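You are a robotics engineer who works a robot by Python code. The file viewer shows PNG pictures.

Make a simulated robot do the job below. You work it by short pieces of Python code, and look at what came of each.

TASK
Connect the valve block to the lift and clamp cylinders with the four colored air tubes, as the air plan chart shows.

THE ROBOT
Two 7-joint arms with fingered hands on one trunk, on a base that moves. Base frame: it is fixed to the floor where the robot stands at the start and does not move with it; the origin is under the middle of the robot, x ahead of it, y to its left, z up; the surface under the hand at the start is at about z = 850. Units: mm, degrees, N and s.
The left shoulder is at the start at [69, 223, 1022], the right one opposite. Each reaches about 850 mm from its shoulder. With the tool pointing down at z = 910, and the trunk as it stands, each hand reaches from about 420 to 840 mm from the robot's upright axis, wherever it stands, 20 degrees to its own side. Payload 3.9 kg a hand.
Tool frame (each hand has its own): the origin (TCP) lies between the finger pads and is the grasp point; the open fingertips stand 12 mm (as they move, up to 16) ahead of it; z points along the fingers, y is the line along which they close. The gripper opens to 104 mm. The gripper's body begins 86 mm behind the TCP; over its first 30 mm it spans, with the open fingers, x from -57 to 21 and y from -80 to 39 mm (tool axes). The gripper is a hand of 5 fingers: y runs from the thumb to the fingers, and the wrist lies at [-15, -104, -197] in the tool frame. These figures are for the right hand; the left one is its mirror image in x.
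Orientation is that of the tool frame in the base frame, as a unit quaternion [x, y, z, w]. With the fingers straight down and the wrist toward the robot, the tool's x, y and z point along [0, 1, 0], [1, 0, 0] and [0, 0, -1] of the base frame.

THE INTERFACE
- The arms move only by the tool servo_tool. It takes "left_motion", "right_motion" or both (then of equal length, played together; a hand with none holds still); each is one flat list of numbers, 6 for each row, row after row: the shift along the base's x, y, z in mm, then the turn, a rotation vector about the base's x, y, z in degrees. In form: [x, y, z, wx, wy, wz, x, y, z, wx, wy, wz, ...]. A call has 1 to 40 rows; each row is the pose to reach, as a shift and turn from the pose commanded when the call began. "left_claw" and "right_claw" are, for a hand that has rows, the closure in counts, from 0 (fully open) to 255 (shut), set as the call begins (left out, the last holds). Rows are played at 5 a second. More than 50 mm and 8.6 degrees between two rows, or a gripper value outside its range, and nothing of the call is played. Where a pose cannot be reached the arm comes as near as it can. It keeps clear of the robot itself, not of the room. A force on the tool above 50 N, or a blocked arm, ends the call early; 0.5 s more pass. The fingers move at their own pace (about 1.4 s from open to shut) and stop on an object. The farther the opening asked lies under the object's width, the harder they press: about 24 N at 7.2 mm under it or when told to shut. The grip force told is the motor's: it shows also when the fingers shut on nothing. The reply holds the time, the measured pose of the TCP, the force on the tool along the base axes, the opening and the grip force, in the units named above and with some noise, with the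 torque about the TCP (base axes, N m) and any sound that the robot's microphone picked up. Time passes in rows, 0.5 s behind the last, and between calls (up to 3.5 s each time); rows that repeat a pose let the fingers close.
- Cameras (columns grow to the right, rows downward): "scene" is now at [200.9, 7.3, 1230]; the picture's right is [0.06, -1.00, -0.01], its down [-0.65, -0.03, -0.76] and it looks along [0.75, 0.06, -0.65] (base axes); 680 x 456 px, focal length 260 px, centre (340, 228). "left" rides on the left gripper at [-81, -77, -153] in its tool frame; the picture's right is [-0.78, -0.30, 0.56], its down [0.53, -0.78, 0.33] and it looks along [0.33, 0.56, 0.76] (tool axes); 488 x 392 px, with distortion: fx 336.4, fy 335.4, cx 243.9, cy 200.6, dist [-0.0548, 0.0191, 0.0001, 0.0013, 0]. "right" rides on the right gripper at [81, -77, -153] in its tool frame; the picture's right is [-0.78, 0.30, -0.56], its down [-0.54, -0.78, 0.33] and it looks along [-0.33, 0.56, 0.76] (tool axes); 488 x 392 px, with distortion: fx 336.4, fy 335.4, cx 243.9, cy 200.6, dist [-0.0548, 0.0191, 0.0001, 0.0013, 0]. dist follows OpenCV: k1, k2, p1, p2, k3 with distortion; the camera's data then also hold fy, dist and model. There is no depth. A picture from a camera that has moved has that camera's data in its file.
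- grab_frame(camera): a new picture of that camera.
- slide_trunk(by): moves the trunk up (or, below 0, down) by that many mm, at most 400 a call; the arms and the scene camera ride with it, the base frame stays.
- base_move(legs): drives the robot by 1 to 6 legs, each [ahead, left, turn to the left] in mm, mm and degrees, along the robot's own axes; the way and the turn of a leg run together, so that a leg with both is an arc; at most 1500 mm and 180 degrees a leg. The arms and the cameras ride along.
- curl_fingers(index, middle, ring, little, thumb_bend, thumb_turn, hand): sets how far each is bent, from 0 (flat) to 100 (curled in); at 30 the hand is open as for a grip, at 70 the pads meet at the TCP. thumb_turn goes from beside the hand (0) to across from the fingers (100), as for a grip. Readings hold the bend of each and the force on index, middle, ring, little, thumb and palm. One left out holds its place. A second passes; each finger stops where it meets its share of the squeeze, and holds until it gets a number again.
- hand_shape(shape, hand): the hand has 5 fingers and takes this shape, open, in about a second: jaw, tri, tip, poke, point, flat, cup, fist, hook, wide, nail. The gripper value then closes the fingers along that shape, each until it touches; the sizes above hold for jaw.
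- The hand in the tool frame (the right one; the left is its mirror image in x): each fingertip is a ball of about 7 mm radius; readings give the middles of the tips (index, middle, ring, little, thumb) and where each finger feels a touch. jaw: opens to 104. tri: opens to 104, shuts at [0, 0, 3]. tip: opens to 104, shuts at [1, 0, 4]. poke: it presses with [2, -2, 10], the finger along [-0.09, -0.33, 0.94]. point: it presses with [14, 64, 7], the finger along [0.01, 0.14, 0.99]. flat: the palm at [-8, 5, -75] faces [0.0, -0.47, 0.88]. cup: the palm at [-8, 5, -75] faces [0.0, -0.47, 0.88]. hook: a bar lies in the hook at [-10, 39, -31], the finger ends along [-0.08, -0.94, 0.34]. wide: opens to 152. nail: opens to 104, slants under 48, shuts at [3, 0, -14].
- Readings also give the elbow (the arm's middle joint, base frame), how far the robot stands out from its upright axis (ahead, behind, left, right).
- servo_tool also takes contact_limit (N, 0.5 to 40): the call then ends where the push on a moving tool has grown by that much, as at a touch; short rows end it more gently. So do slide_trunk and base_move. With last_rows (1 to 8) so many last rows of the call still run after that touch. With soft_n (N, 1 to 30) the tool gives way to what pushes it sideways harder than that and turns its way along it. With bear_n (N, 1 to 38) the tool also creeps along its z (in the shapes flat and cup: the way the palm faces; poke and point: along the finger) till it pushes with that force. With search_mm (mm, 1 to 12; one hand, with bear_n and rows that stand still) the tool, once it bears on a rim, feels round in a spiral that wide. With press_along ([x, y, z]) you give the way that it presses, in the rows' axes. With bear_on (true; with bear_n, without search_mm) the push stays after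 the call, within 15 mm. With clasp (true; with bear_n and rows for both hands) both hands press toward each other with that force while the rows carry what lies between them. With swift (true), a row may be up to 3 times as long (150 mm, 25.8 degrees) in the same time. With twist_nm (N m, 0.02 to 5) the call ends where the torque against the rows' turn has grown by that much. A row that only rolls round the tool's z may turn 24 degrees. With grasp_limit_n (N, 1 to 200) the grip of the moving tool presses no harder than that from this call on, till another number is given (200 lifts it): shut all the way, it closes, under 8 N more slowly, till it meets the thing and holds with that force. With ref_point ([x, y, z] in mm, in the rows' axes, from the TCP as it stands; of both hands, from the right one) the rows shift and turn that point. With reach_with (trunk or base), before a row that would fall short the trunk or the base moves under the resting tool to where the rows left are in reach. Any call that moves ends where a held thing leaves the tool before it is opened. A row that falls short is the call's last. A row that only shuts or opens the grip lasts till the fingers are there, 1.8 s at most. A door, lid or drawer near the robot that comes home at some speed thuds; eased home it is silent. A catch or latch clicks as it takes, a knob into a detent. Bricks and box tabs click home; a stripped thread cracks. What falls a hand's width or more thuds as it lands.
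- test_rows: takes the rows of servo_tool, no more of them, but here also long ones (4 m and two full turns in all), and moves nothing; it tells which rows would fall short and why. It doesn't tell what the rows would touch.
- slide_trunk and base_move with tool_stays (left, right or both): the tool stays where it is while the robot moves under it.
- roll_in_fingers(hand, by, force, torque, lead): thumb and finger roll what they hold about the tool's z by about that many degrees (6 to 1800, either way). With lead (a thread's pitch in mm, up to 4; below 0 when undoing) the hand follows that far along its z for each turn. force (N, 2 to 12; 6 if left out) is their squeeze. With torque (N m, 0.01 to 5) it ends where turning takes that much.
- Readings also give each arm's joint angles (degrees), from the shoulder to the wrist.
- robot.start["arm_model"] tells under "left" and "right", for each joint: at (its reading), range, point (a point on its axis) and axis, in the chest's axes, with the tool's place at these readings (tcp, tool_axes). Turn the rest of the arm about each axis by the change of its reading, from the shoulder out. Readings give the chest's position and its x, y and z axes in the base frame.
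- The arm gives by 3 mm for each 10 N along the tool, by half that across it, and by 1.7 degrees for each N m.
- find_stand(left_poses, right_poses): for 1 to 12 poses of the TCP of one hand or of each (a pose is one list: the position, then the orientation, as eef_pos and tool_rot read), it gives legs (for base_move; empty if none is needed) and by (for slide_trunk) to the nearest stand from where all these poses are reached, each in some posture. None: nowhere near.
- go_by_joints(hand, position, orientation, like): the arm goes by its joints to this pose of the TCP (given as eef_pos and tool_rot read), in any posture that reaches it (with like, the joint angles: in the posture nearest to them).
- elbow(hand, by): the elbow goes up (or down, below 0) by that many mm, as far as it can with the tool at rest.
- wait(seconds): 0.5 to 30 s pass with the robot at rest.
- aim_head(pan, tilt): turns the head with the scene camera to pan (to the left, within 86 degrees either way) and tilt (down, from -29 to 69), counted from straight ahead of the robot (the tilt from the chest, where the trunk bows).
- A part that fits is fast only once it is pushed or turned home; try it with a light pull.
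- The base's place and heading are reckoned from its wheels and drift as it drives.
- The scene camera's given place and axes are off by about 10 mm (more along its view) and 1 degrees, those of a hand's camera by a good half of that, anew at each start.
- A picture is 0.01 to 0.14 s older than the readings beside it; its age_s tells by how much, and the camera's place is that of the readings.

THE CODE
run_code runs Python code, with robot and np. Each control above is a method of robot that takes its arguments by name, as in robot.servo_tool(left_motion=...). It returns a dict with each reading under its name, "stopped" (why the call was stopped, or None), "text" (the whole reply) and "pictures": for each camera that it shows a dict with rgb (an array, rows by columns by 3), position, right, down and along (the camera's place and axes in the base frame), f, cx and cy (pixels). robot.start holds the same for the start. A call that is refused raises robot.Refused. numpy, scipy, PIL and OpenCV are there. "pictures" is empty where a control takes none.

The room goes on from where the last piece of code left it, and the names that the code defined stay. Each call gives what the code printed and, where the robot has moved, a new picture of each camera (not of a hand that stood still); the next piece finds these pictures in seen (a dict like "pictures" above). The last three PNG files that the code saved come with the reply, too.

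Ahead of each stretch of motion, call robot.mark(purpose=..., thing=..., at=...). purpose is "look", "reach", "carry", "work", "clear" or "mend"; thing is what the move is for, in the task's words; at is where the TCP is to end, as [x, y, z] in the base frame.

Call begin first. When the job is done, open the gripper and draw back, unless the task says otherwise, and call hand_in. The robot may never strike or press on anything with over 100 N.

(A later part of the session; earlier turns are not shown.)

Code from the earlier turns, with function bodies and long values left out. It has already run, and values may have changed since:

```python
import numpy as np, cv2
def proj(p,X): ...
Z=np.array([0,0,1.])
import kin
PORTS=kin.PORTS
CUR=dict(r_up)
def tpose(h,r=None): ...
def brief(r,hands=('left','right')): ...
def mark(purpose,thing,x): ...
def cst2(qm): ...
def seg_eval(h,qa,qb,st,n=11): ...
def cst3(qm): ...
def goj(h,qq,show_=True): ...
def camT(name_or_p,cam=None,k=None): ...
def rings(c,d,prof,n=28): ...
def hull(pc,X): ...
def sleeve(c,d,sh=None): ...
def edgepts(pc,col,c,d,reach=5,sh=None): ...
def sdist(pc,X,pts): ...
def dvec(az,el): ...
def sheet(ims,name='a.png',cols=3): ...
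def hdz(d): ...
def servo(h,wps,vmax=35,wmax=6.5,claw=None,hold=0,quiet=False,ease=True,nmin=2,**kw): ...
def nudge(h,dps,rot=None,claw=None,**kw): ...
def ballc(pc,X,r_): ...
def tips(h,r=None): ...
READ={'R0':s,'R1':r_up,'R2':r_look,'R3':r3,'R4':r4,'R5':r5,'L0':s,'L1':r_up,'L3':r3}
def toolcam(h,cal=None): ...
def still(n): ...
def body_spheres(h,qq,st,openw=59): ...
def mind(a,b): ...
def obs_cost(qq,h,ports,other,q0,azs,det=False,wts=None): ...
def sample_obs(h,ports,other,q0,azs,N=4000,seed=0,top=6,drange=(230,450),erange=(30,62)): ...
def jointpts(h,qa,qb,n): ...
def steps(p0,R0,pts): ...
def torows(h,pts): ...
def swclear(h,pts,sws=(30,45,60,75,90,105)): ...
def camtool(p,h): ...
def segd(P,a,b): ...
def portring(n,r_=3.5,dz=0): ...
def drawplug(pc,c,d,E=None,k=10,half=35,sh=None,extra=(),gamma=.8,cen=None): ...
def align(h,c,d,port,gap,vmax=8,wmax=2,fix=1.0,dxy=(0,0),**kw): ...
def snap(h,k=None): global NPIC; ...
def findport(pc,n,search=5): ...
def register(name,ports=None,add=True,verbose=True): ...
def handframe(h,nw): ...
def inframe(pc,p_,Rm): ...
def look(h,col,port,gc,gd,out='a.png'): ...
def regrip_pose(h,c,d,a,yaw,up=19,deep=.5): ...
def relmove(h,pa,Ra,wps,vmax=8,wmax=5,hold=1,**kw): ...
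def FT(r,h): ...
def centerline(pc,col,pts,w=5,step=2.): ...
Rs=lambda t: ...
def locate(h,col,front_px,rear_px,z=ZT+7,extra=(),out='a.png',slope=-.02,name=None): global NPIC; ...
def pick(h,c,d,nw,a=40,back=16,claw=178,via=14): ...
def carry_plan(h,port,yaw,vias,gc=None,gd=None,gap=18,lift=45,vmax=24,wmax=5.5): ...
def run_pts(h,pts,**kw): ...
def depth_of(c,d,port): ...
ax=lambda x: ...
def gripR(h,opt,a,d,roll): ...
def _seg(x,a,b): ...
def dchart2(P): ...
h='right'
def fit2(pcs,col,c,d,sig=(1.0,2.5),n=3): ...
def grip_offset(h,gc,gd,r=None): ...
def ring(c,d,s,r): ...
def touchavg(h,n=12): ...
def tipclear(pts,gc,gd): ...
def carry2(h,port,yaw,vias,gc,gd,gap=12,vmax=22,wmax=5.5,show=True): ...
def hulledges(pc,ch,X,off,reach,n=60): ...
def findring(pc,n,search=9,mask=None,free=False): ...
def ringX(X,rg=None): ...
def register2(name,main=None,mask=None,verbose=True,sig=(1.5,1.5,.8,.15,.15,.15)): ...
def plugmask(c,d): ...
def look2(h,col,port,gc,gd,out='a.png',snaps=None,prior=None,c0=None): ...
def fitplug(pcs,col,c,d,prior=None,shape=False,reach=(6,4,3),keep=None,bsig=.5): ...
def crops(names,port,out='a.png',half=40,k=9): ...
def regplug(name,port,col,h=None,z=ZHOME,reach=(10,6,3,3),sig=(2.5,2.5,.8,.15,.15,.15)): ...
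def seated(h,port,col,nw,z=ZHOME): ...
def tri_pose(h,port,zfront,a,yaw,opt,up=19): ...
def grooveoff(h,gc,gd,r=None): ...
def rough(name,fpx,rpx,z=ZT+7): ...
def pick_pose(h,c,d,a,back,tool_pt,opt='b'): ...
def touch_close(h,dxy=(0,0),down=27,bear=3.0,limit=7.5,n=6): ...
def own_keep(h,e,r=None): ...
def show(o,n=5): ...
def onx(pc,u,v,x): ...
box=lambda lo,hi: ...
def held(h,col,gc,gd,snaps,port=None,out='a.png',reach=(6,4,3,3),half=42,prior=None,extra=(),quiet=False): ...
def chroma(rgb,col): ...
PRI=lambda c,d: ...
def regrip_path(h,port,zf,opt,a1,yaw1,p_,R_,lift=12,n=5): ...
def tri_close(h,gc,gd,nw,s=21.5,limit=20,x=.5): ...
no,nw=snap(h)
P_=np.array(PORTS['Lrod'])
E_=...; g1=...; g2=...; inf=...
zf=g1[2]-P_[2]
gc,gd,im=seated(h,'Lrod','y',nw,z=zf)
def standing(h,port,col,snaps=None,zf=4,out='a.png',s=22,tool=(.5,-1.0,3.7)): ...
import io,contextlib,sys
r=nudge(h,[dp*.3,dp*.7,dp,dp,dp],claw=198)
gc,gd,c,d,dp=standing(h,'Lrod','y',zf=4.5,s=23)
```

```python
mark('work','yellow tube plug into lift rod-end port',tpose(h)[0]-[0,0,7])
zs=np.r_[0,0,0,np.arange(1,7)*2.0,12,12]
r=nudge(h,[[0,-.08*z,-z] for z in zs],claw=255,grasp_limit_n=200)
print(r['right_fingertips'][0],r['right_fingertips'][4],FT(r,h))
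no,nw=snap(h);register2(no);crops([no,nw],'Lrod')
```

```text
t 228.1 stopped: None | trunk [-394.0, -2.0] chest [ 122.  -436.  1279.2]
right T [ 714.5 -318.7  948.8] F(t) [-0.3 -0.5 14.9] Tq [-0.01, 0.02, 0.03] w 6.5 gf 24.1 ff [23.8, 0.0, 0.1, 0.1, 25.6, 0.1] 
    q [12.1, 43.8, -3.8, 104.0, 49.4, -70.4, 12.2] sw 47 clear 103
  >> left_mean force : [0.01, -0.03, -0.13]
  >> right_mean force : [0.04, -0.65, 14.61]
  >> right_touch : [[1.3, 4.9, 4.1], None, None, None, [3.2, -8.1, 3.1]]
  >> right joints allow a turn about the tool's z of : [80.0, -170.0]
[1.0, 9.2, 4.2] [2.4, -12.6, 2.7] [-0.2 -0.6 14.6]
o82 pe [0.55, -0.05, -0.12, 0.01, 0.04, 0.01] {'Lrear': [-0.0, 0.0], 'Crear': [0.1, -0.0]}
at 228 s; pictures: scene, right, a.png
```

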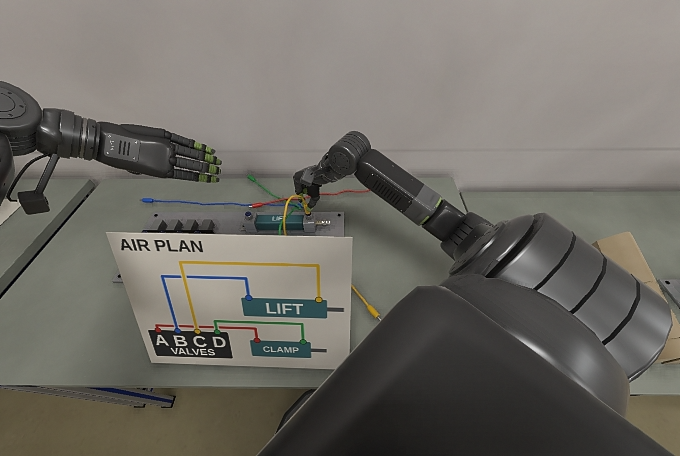

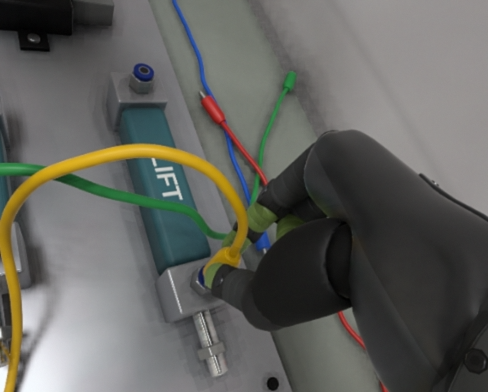

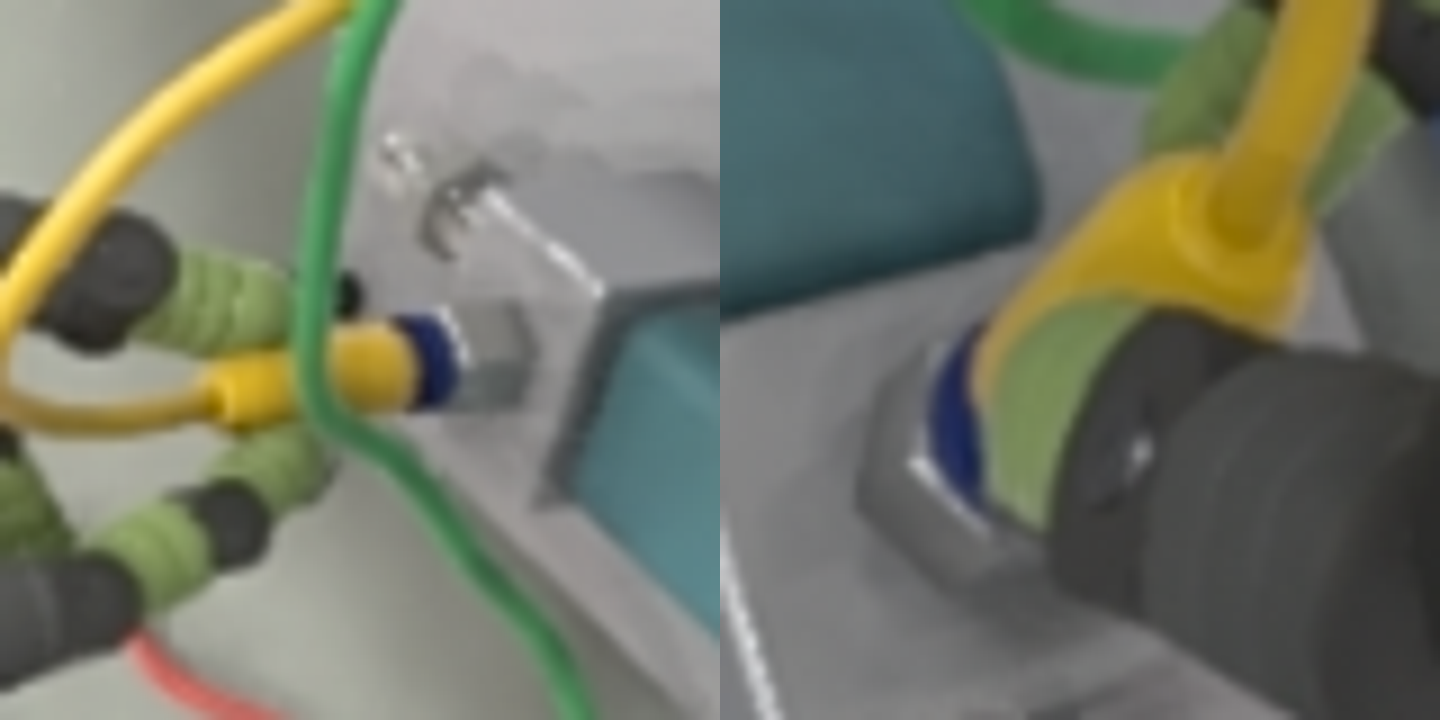

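```python
zs=np.r_[np.arange(1,5)*2.0,8,8]
r=nudge(h,[[0,0,-z] for z in zs])
print(r['right_fingertips'][0],r['right_fingertips'][4],FT(r,h))
no,nw=snap(h);register2(no);crops([no,nw],'Lrod')
```

```text
t 229.4 stopped: None | trunk [-394.0, -2.0] chest [ 120.9 -435.3 1279. ]
right T [ 713.3 -318.7  942.9] F(t) [-0.4 -3.  21.4] Tq [-0.02, 0.07, -0.01] w 6.5 gf 24.0 ff [24.6, 0.1, 0.0, 0.0, 28.1, 0.0] 
    q [11.6, 43.5, -3.9, 103.5, 49.1, -69.4, 11.8] sw 47 clear 102
  >> left_mean force : [0.18, 0.16, 0.21]
  >> right_mean force : [0.32, -2.41, 20.4]
  >> right_touch : [[0.9, 5.6, 4.3], None, None, None, [3.5, -7.7, 3.5]]
  >> right joints allow a turn about the tool's z of : [80.0, -170.0]
  >> heard : snap
[1.0, 9.2, 4.2] [2.4, -12.6, 2.7] [-0.7 -2.3 20.4]
o83 pe [0.18, -0.42, -0.11, 0.01, 0.02, -0.01] {'Lrear': [0.0, 0.1], 'Crear': [0.0, -0.1]}
at 229 s; pictures: scene, right, a.png
```

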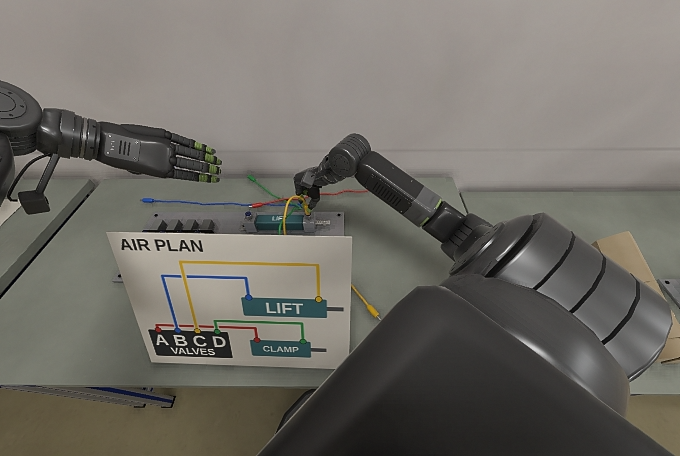

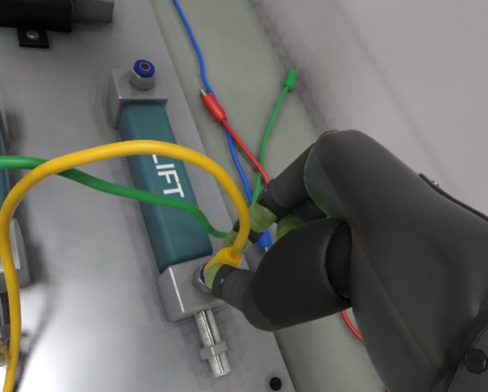

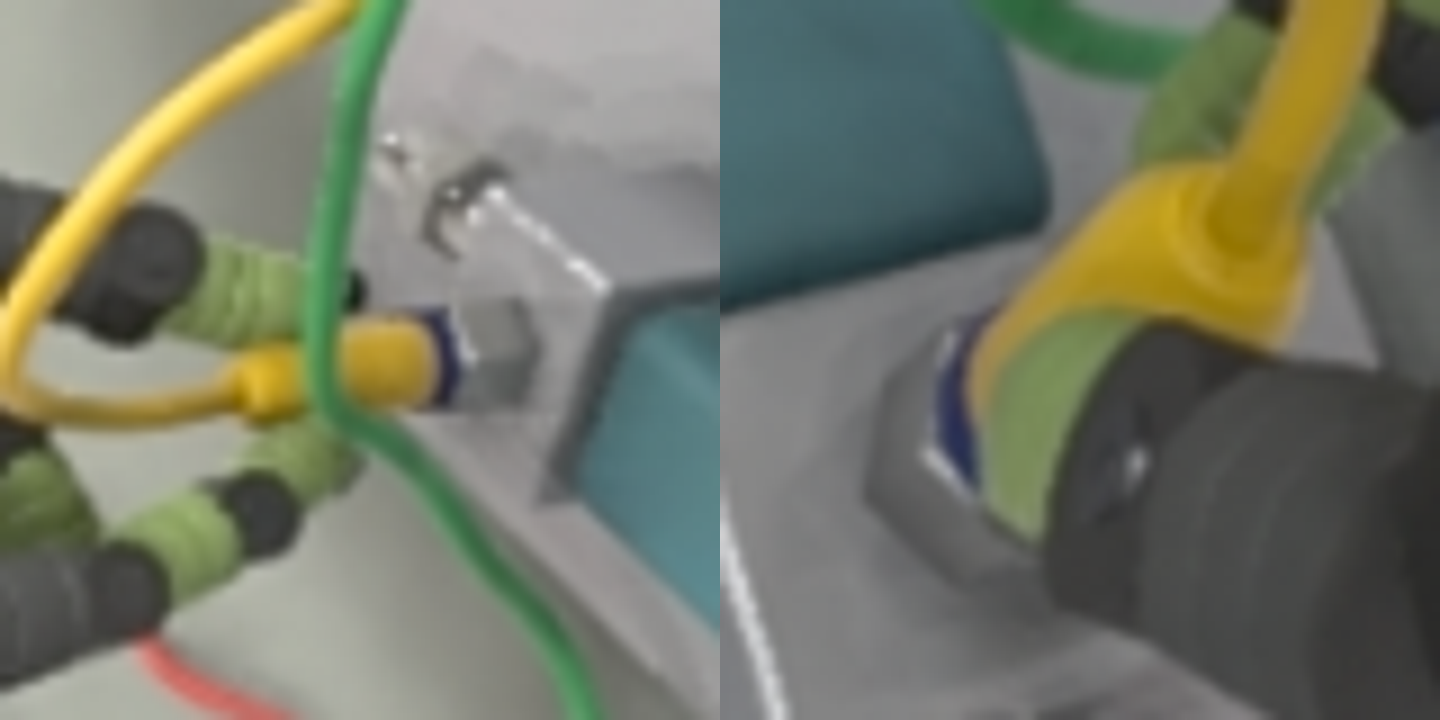

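```python
mark('work','light check pull on the yellow plug',tpose(h)[0]+[0,0,5])
r=nudge(h,[[0,0,z] for z in (3,6.5,10,13)])
r=nudge(h,[[0,0,z] for z in (2,4,5.5,6.5,6.5,6.5)],grasp_limit_n=16)
print(r['right_fingertips'][0],r['right_fingertips'][4],FT(r,h))
no,nw=snap(h);register2(no);crops([no,nw],'Lrod')
```

```text
t 230.7 stopped: None | trunk [-394.0, -2.0] chest [ 124.4 -436.  1278.9]
right T [ 713.7 -317.9  944.3] F(t) [2.  0.3 2.7] Tq [0.06, -0.01, -0.02] w 6.5 gf 23.3 ff [24.7, 0.0, 0.0, 0.1, 23.1, 0.0] 
    q [11.8, 43.8, -4.0, 104.3, 49.1, -70.6, 12.6] sw 47 clear 104
  >> right_touch : [[0.7, 5.7, 3.5], None, None, None, [1.7, -8.2, 2.8]]
  >> right joints allow a turn about the tool's z of : [80.0, -180.0]
t 232.1 stopped: None | trunk [-394.0, -2.0] chest [ 125.6 -434.  1278.1]
right T [ 711.6 -319.3  945.8] F(t) [ 2.3  1.6 -0.6] Tq [0.08, -0.04, 0.03] w 6.3 gf 16.6 ff [16.0, 0.0, 0.0, 0.0, 14.3, 0.0] 
    q [11.7, 44.0, -3.9, 105.0, 49.3, -71.2, 13.0] sw 47 clear 103
  >> left_mean force : [0.01, 0.11, -0.2]
  >> right_mean force : [1.1, 2.09, -0.34]
  >> right_touch : [[0.2, 5.3, 4.1], None, None, None, [1.0, -8.1, 3.1]]
  >> right joints allow a turn about the tool's z of : [150.0, -180.0]
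[1.0, 9.2, 4.2] [0.2, -12.9, 3.1] [ 1.9  1.5 -0.3]
o84 pe [1.36, 0.06, -0.45, -0.01, 0.11, 0.01] {'Lrear': [-0.0, 0.2], 'Crear': [0.1, -0.2]}
at 232 s; pictures: scene, right, a.png
```

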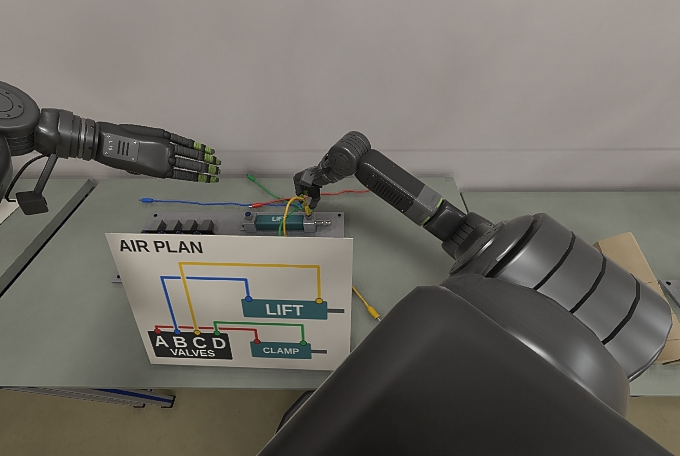

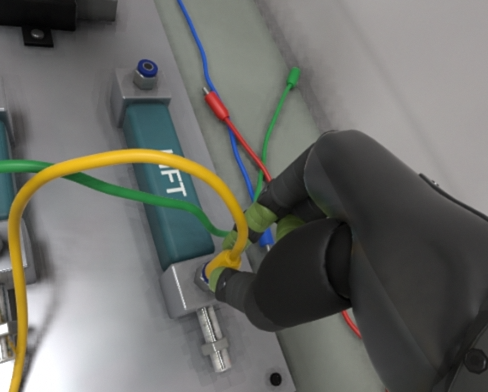

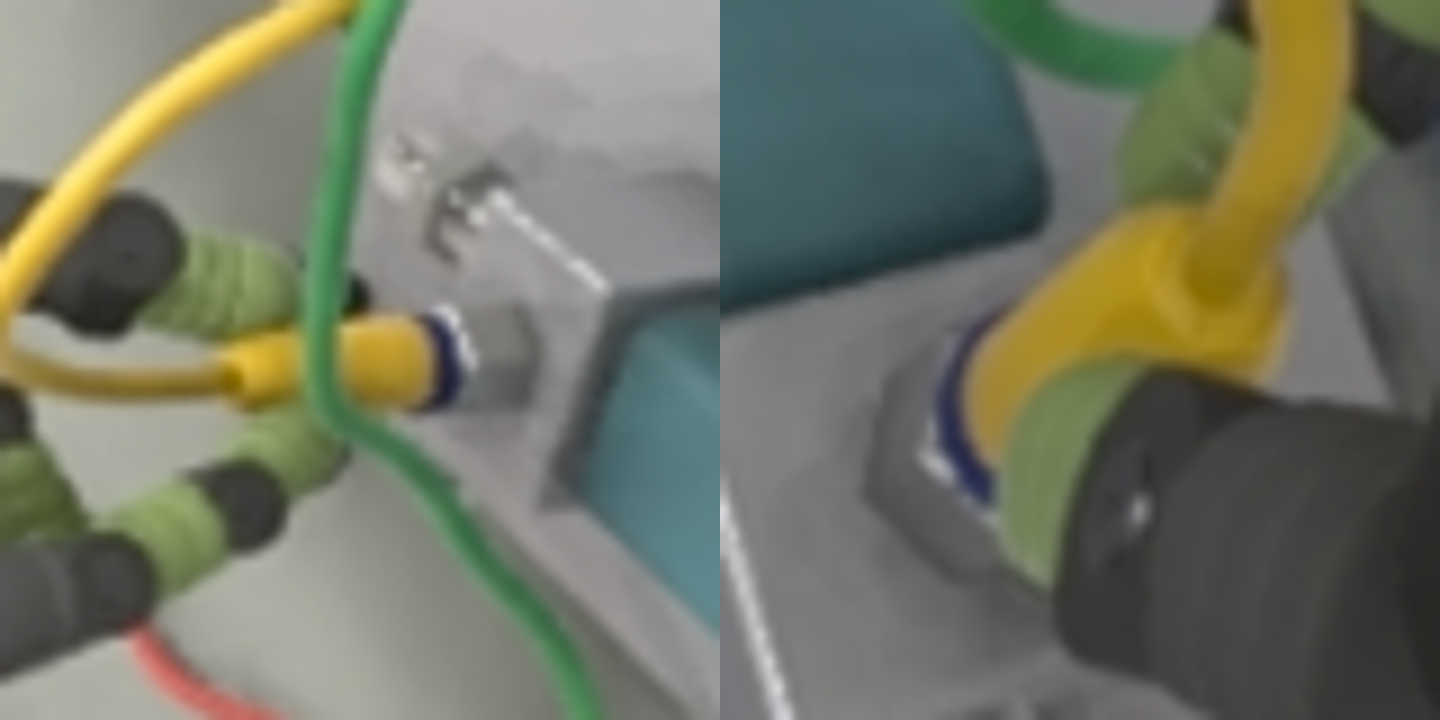

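```python
r=nudge(h,[[.22*z,.18*z,z] for z in (1.5,3,4.5,6,6,6)])
print(r['right_fingertips'][0],r['right_fingertips'][4],FT(r,h))
no,nw=snap(h);register2(no);crops([no,nw],'Lrod')
```

```text
t 233.4 stopped: None | trunk [-394.0, -2.0] chest [ 124.3 -435.3 1279.3]
right T [ 713.5 -318.8  956.5] F(t) [ 0.8 -0.1 -0.6] Tq [-0.01, 0.02, 0.03] w 7.2 gf 16.0 ff [14.9, 0.1, 0.1, 0.1, 15.0, 0.0] 
    q [13.1, 44.4, -3.9, 105.0, 49.9, -72.3, 13.2] sw 47 clear 104
  >> left_mean force : [0.14, 0.03, -0.31]
  >> right_mean force : [-0.32, -0.17, -0.19]
  >> right_touch : [[1.3, 5.3, 3.4], None, None, None, [2.4, -7.8, 4.5]]
  >> right joints allow a turn about the tool's z of : [70.0, -180.0]
  >> heard : pop
[1.0, 9.2, 4.2] [2.5, -12.2, 3.1] [-0.4 -0.  -0.2]
o85 pe [1.41, 0.01, -0.5, -0.01, 0.11, 0.02] {'Lrear': [-0.1, 0.3], 'Crear': [0.2, -0.2]}
at 233 s; pictures: scene, right, a.png
```

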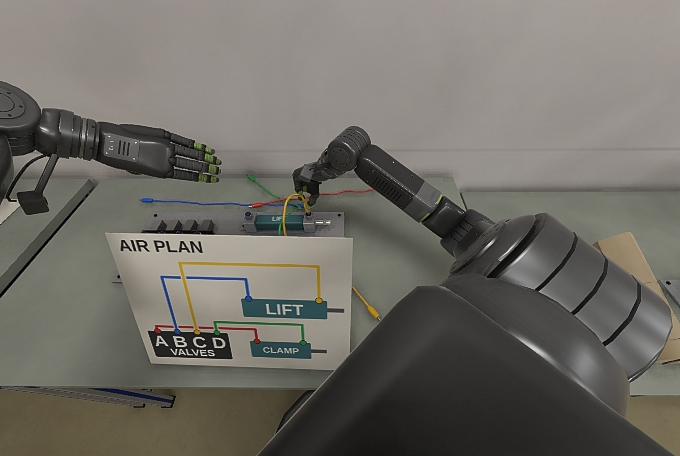

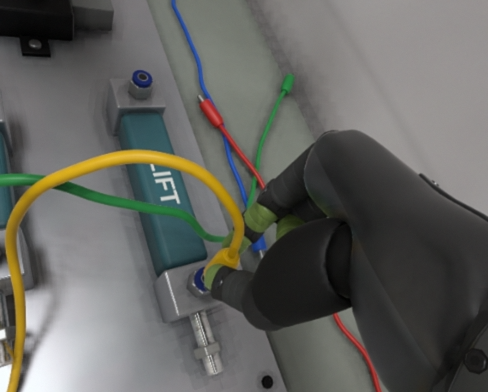

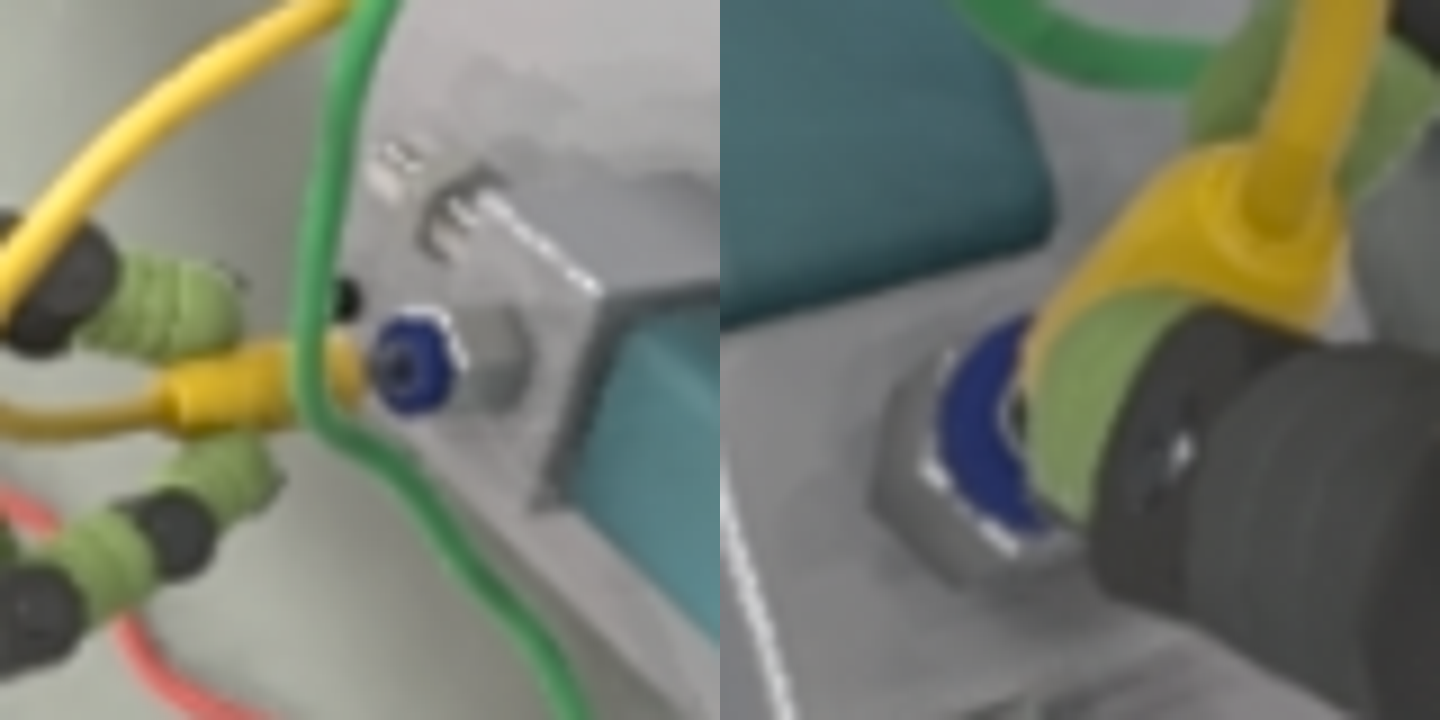

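```python
mark('mend','yellow plug came free on the check pull',tpose(h)[0]+[0,0,4])
r=nudge(h,[[0,0,z] for z in (4,12,21,26,26,21,13,7,4,4)],grasp_limit_n=14)
print(r['right_fingertips'][0],r['right_fingertips'][4])
gc,gd,c,d=look2(h,'y','Lrod',np.array([-3,-1.8,25.]),np.array([-.19,-.02,.98]),prior=lambda c,d:[((c-22*d)[1]+1.4)/.5])
```

```text
t 235.8 stopped: None | trunk [-394.0, -2.0] chest [ 124.1 -435.4 1279.3]
right T [ 714.  -318.1  960.9] F(t) [ 0.2 -0.1  0.8] Tq [0.02, 0.03, 0.01] w 7.6 gf 10.1 ff [8.7, 0.0, 0.1, 0.0, 8.8, 0.0] 
    q [13.6, 44.7, -4.0, 105.1, 50.2, -72.8, 13.5] sw 47 clear 105
  >> right_touch : [[2.3, 4.7, 4.1], None, None, None, [2.8, -7.9, 3.6]]
  >> right joints allow a turn about the tool's z of : [70.0, -180.0]
[1.0, 9.2, 4.2] [4.1, -13.6, 3.0]
o86 pe [1.44, -0.02, -0.61, -0.05, 0.09, -0.01] {'Lrear': [-0.0, 0.1], 'Lrod': [-0.0, 0.0], 'Crear': [0.2, -0.3]}
w86 pe [1.46, -0.82, 1.74, -0.02, 0.07, -0.06] {'Lrear': [-0.0, 0.5], 'Lrod': [0.0, -0.0]}
in hand [-8.6 -4.6 21.4] [-0.478, -0.142, 0.867] [(54, -0.53, 0.28), (24, -0.6, 0.25)] 
front [ 715.6 -322.6  936.1] dir [0.153, -0.315, -0.937] tilt 20.5 tcp(cam)-tcp(read) [ 1.   2.  -2.3]
tip - port [ 5.4 -8.   8.6]
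outward of index 0.6, of thumb -1.4; pinch 21.0 behind the front
at 236 s; pictures: scene, right, a.png
```

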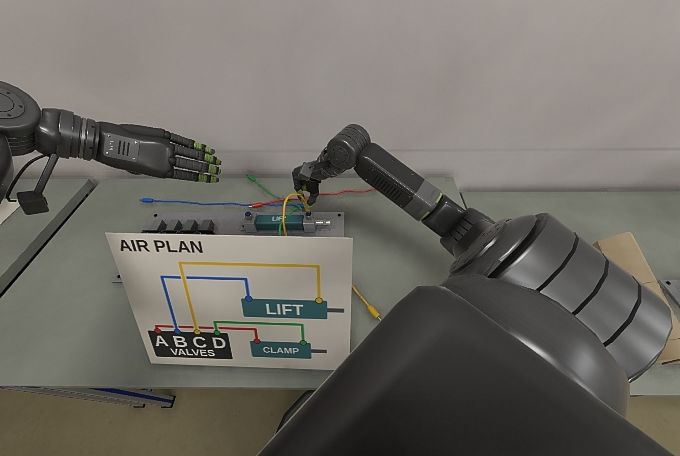

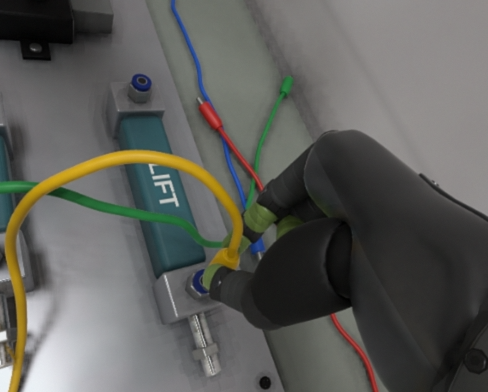

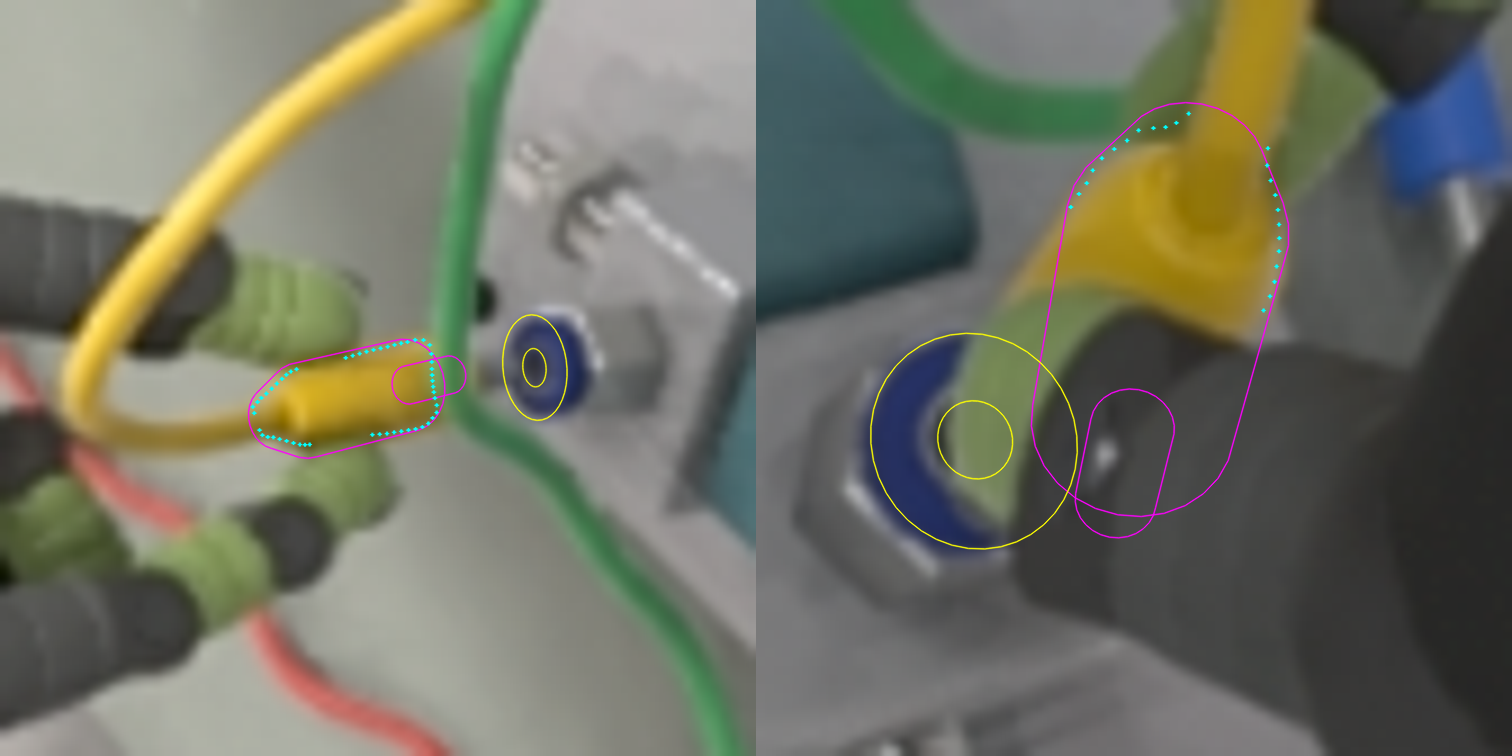

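```python
OWN_R=[21]
def own_keep(h,e,r=None):
    r=r or CUR;f=np.array(r[h+'_fingertips']);tc=toolcam(h);nail=r[h+'_shape']=='nail'
    a,b=proj(tc,np.array([f[4]+[0,1,0],f[4]+([0,-30,-14] if nail else [0,-16,-35])]));return segd(e,a,b)>(19 if nail else OWN_R[0])
OWN_R[0]=17.5
g0,g1_=np.array([-3,-1.8,25.]),np.array([-.19,-.02,.98]);g1_/=np.linalg.norm(g1_)
PRI=lambda c,d:[((c-22*d)[1]+1.6)/.5,(d[0]-g1_[0])/.02,(d[1]-g1_[1])/.02]
_=look2(h,'y','Lrod',g0,g1_,snaps=('o85','w85'),prior=PRI,out='b.png')
gc,gd,c,d=look2(h,'y','Lrod',g0,g1_,snaps=('o86','w86'),prior=PRI)
```

```text
o85 pe [1.49, -0.02, -0.66, -0.06, 0.08, -0.02] {'Lrear': [-0.0, 0.1], 'Lrod': [-0.0, 0.0], 'Crear': [0.3, -0.3]}
w85 pe [0.53, -1.97, 0.98, 0.01, 0.03, -0.08] {'Lrear': [-0.1, 0.4], 'Lrod': [0.0, -0.0]}
in hand [-3.5 -3.6 27.7] [-0.203, -0.066, 0.977] [(45, -0.67, 0.17), (31, 0.45, 0.4)] 
front [ 711.6 -318.6  926.7] dir [-0.019, -0.069, -0.997] tilt 4.1 tcp(cam)-tcp(read) [ 1.4  2.1 -1.9]
tip - port [-0.6 -1.3 -1.4]
outward of index 0.8, of thumb -0.4; pinch 24.7 behind the front
o86 pe [1.44, -0.02, -0.61, -0.05, 0.09, -0.01] {'Lrear': [-0.0, 0.1], 'Lrod': [-0.0, 0.0], 'Crear': [0.2, -0.3]}
w86 pe [1.46, -0.82, 1.74, -0.02, 0.07, -0.06] {'Lrear': [-0.0, 0.5], 'Lrod': [0.0, -0.0]}
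in hand [-2.2 -2.8 20.5] [-0.263, -0.027, 0.964] [(55, -0.82, 0.43), (31, -0.78, 0.43)] 
front [ 712.2 -317.3  938. ] dir [0.052, -0.079, -0.995] tilt 5.5 tcp(cam)-tcp(read) [ 1.   2.  -2.3]
tip - port [ 0.8 -0.1  9.9]
outward of index 1.2, of thumb -1.5; pinch 17.6 behind the front
at 236 s; pictures: b.png, a.png
```

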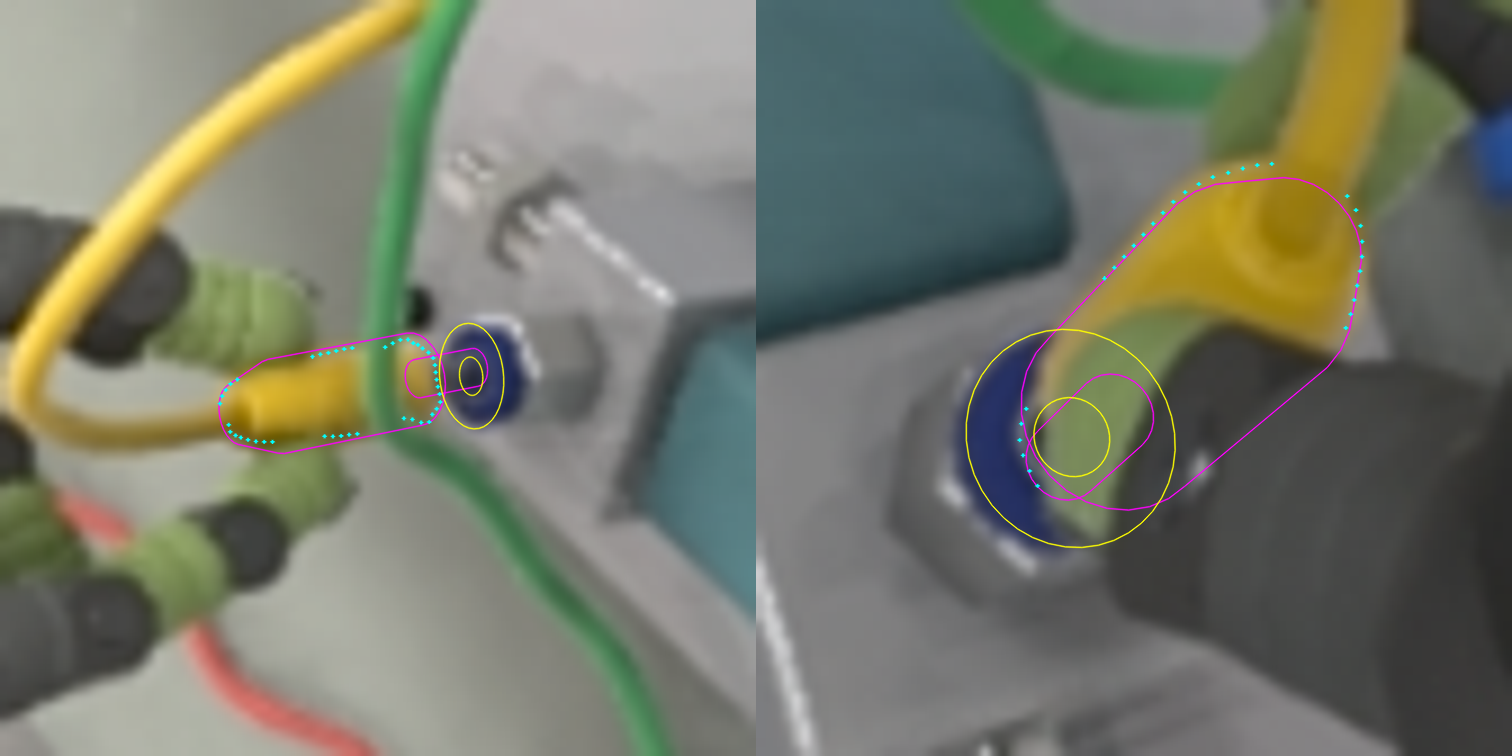

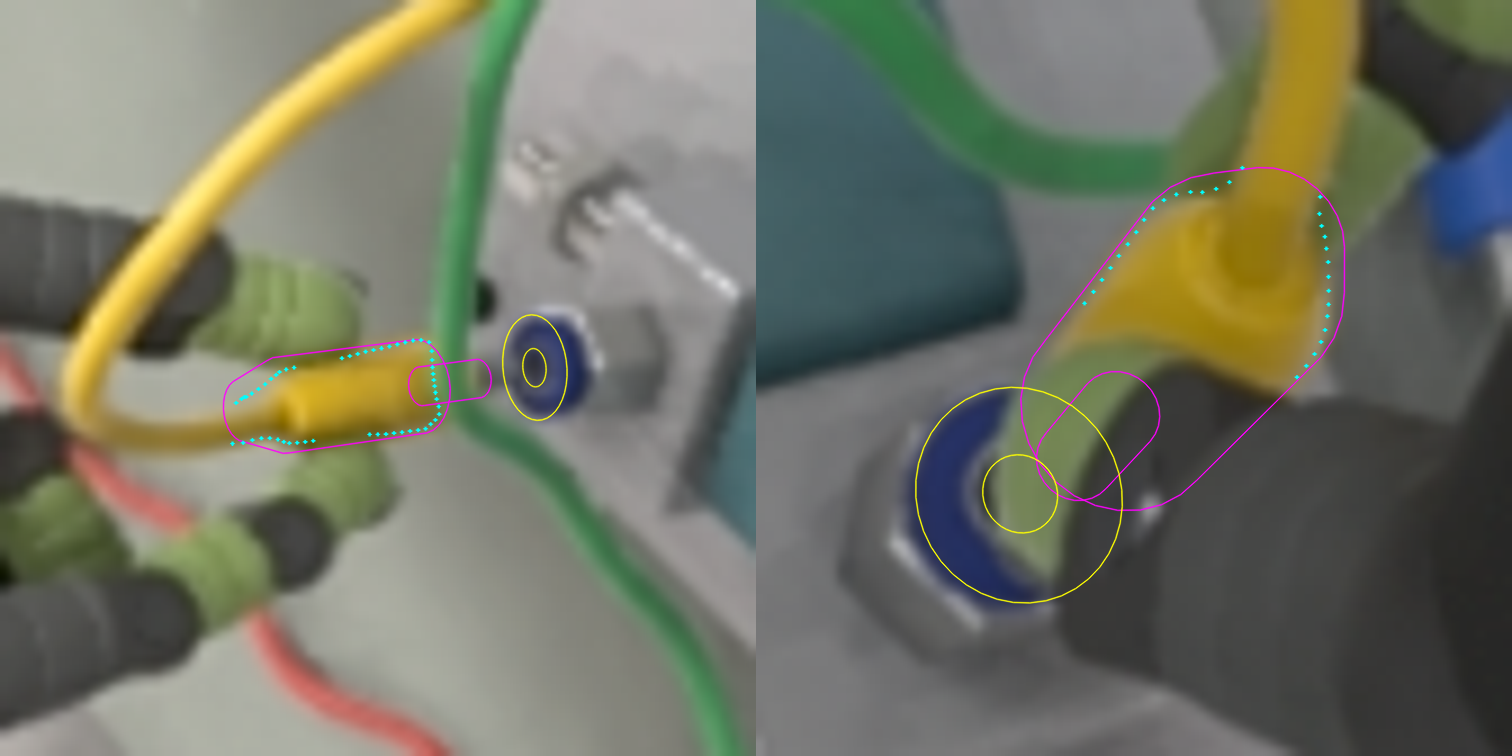

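```python
from scipy.ndimage import maximum_filter
_edgepts0=edgepts
def edgepts(pc,col,c,d,reach=5,sh=None):
    E=_edgepts0(pc,col,c,d,reach,sh)
    if not len(E): return E
    key=id(pc['rgb']),col
    if key not in _BAD:
        f=pc['rgb'].astype(float);mx=f.max(-1)+40;bad=np.zeros(f.shape[:2],bool)
        for o in 'gry':
            if o==col: continue
            ch=chroma(pc['rgb'],o)/mx
            if o=='r' : ch=np.minimum(ch,1.3*(f[...,0]-1.7*f[...,1])/mx*2)
            bad|=ch>.24
        _BAD[key]=(maximum_filter(bad,5),pc['rgb'])
    b=_BAD[key][0];return E[~b[np.round(E[:,1]).astype(int),np.round(E[:,0]).astype(int)]]
_BAD={}
g0,g1_=np.array([-3.5,-2.5,27.3]),np.array([-.2,-.04,.98]);g1_/=np.linalg.norm(g1_)
PRI=lambda c,d:[((c-23*d)[1]+2)/.5,(d[0]-g1_[0])/.03,(d[1]-g1_[1])/.03]
_=look2(h,'y','Lrod',g0,g1_,snaps=('o85','w85'),prior=PRI,out='b.png')
gc,gd,c,d=look2(h,'y','Lrod',g0,g1_,snaps=('o86','w86'),prior=PRI)
```

```text
o85 pe [1.51, -0.04, -0.62, -0.07, 0.08, -0.02] {'Lrear': [-0.0, 0.1], 'Lrod': [-0.0, 0.0], 'Crear': [0.3, -0.4]}
w85 pe [0.53, -1.97, 0.98, 0.01, 0.03, -0.08] {'Lrear': [-0.1, 0.4], 'Lrod': [0.0, -0.0]}
in hand [-3.9 -4.3 27.8] [-0.219, -0.099, 0.971] [(35, -0.65, 0.15), (31, 0.49, 0.34)] 
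front [ 711.4 -319.4  926.5] dir [-0.027, -0.105, -0.994] tilt 6.2 tcp(cam)-tcp(read) [ 1.4  2.1 -1.9]
tip - port [-0.8 -2.5 -1.6]
outward of index 1.4, of thumb 0.2; pinch 24.9 behind the front
o86 pe [1.44, -0.02, -0.61, -0.05, 0.09, -0.01] {'Lrear': [-0.0, 0.1], 'Lrod': [-0.0, 0.0], 'Crear': [0.2, -0.3]}
w86 pe [1.45, -0.83, 1.78, -0.02, 0.07, -0.06] {'Lrear': [-0.0, 0.5], 'Lrod': [0.0, -0.0]}
in hand [-3.3 -3.2 24.6] [-0.251, -0.055, 0.966] [(38, -0.55, 0.36), (28, -0.44, 0.11)] 
front [ 712.2 -317.8  933.7] dir [0.025, -0.094, -0.995] tilt 5.6 tcp(cam)-tcp(read) [ 1.   2.  -2.3]
tip - port [ 0.5 -0.8  5.6]
outward of index 1.2, of thumb -1.5; pinch 21.9 behind the front
at 236 s; pictures: b.png, a.png
```

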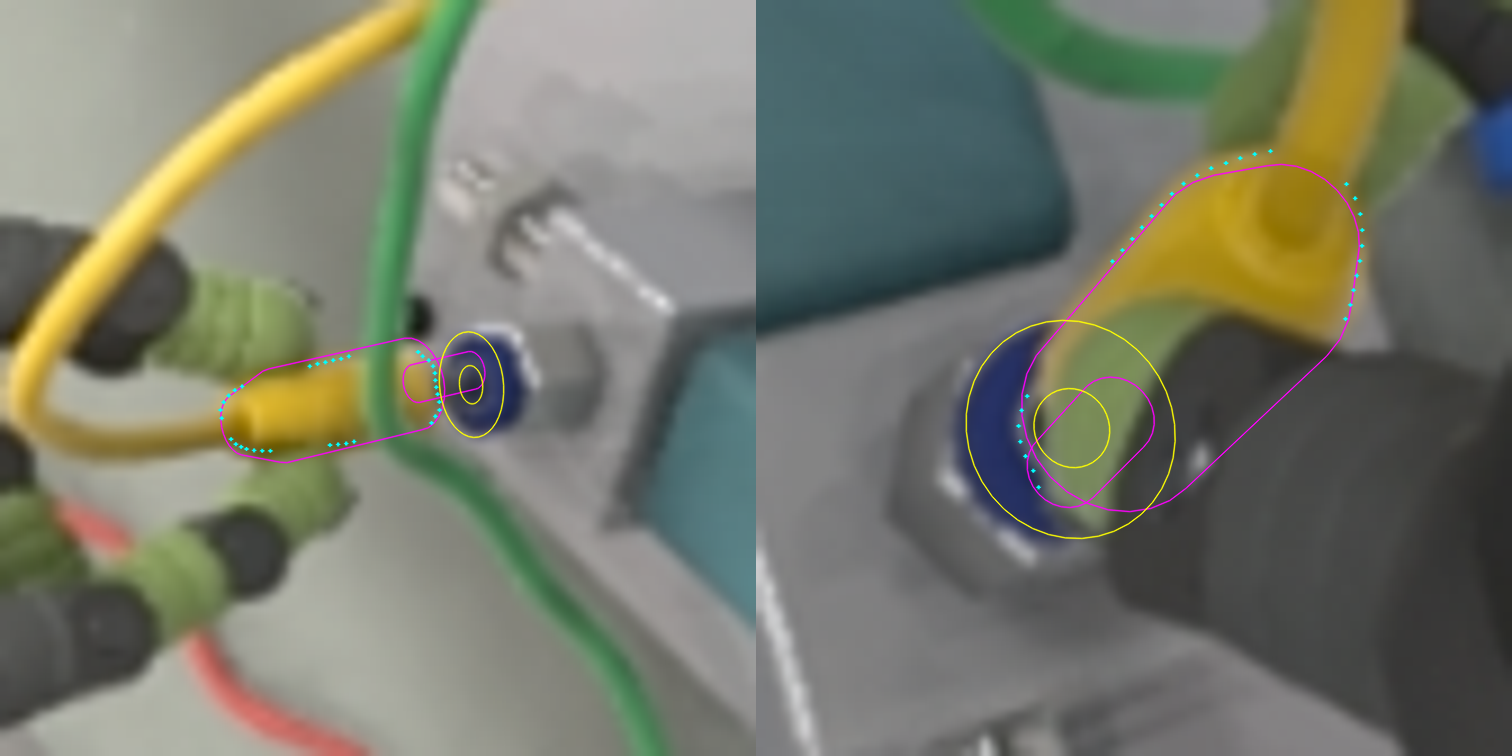

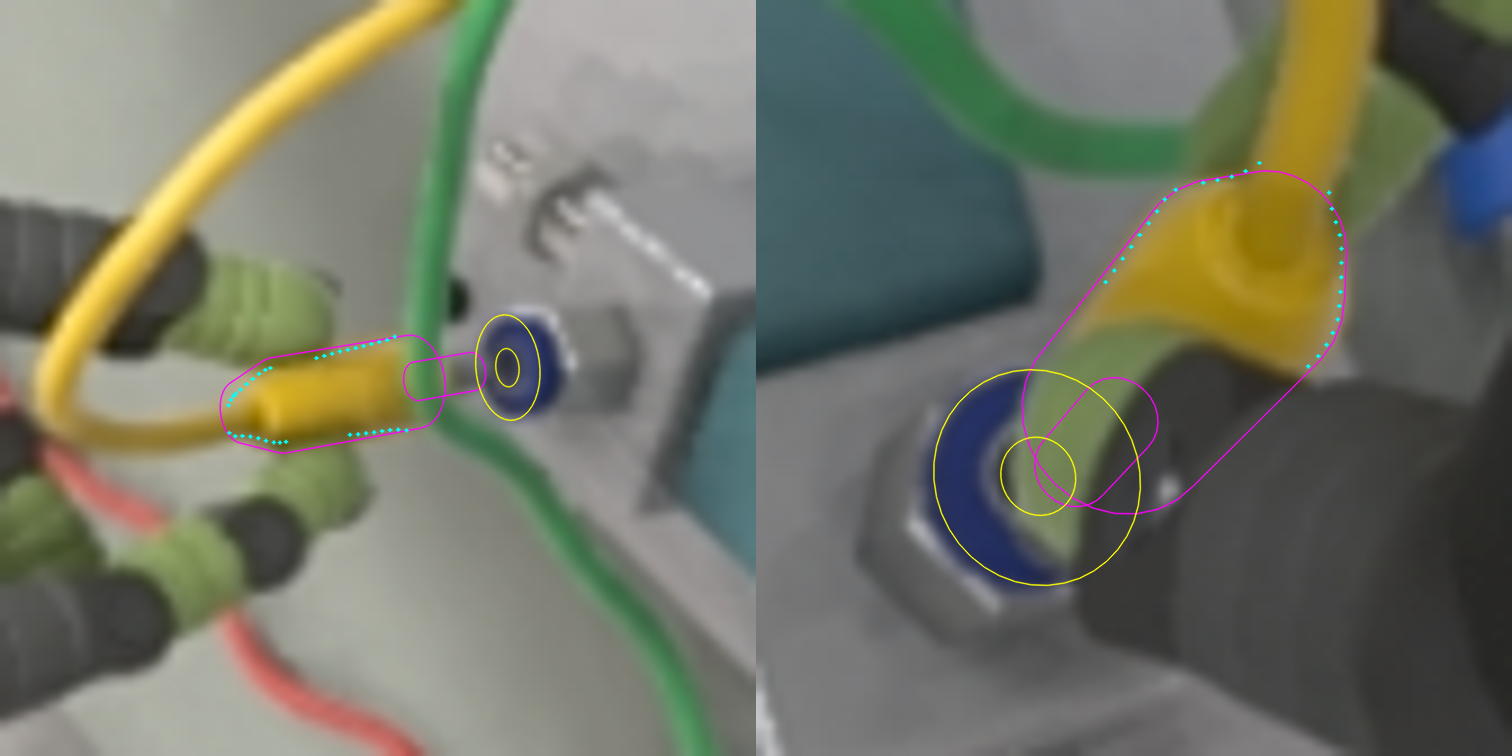

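```python
mark('work','yellow tube plug into lift rod-end port',tpose(h)[0]-[0,0,18])
r=nudge(h,[[0,0,-z] for z in (1.5,3,4.5,6,7.5,9,10.5,12)],contact_limit=3.5)
print(r['right_fingertips'][0],r['right_fingertips'][4])
gc,gd,c,d=look2(h,'y','Lrod',g0,g1_,prior=PRI);print('depth',depth_of(c,d,'Lrod'))
```

```text
t 237.4 stopped: stopped in row 6 (right hand): the force on the tool changed by as much as was asked; the commanded pose now lies on the row's line, as far along as the tool got | trunk [-394.0, -3.0] chest [ 124.4 -435.4 1279.3]
right T [ 714.3 -318.1  956.6] F(t) [-0.3  0.3 -0.7] Tq [0.0, -0.02, 0.0] w 7.6 gf 14.0 ff [14.0, 0.0, 0.0, 0.1, 13.9, 0.1] 
    q [13.2, 44.5, -4.1, 104.9, 50.0, -72.3, 13.3] sw 47 clear 105
  >> right_touch : [[2.2, 4.3, 4.5], None, None, None, [3.8, -7.4, 2.4]]
  >> right joints allow a turn about the tool's z of : [70.0, -180.0]
  >> stopped in row 6 (right hand) : the force on the tool changed by as much as was asked; the commanded pose now lies on the row's line, as far along as the tool got
[1.0, 9.2, 4.2] [3.3, -12.7, 2.9]
o87 pe [1.76, -0.56, -0.17, -0.03, 0.14, -0.02] {'Lrear': [-0.1, -0.0], 'Lrod': [0.0, 0.0], 'Crear': [0.1, -0.3]}
w87 pe [-0.2, -0.83, 0.64, -0.0, -0.01, -0.08] {'Lrear': [-0.1, 0.4], 'Lrod': [0.0, -0.0]}
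in hand [-3.8 -5.1 27.8] [-0.205, -0.134, 0.97] [(32, -0.48, 0.24), (27, 0.25, 0.3)] 
front [ 710.7 -319.4  926.3] dir [-0.059, -0.123, -0.991] tilt 7.8 tcp(cam)-tcp(read) [ 0.4  1.8 -2.3]
tip - port [-1.9 -2.7 -1.8]
outward of index 2.2, of thumb 0.4; pinch 25.2 behind the front
depth 1.7781214458534578
at 238 s; pictures: scene, right, a.png
```

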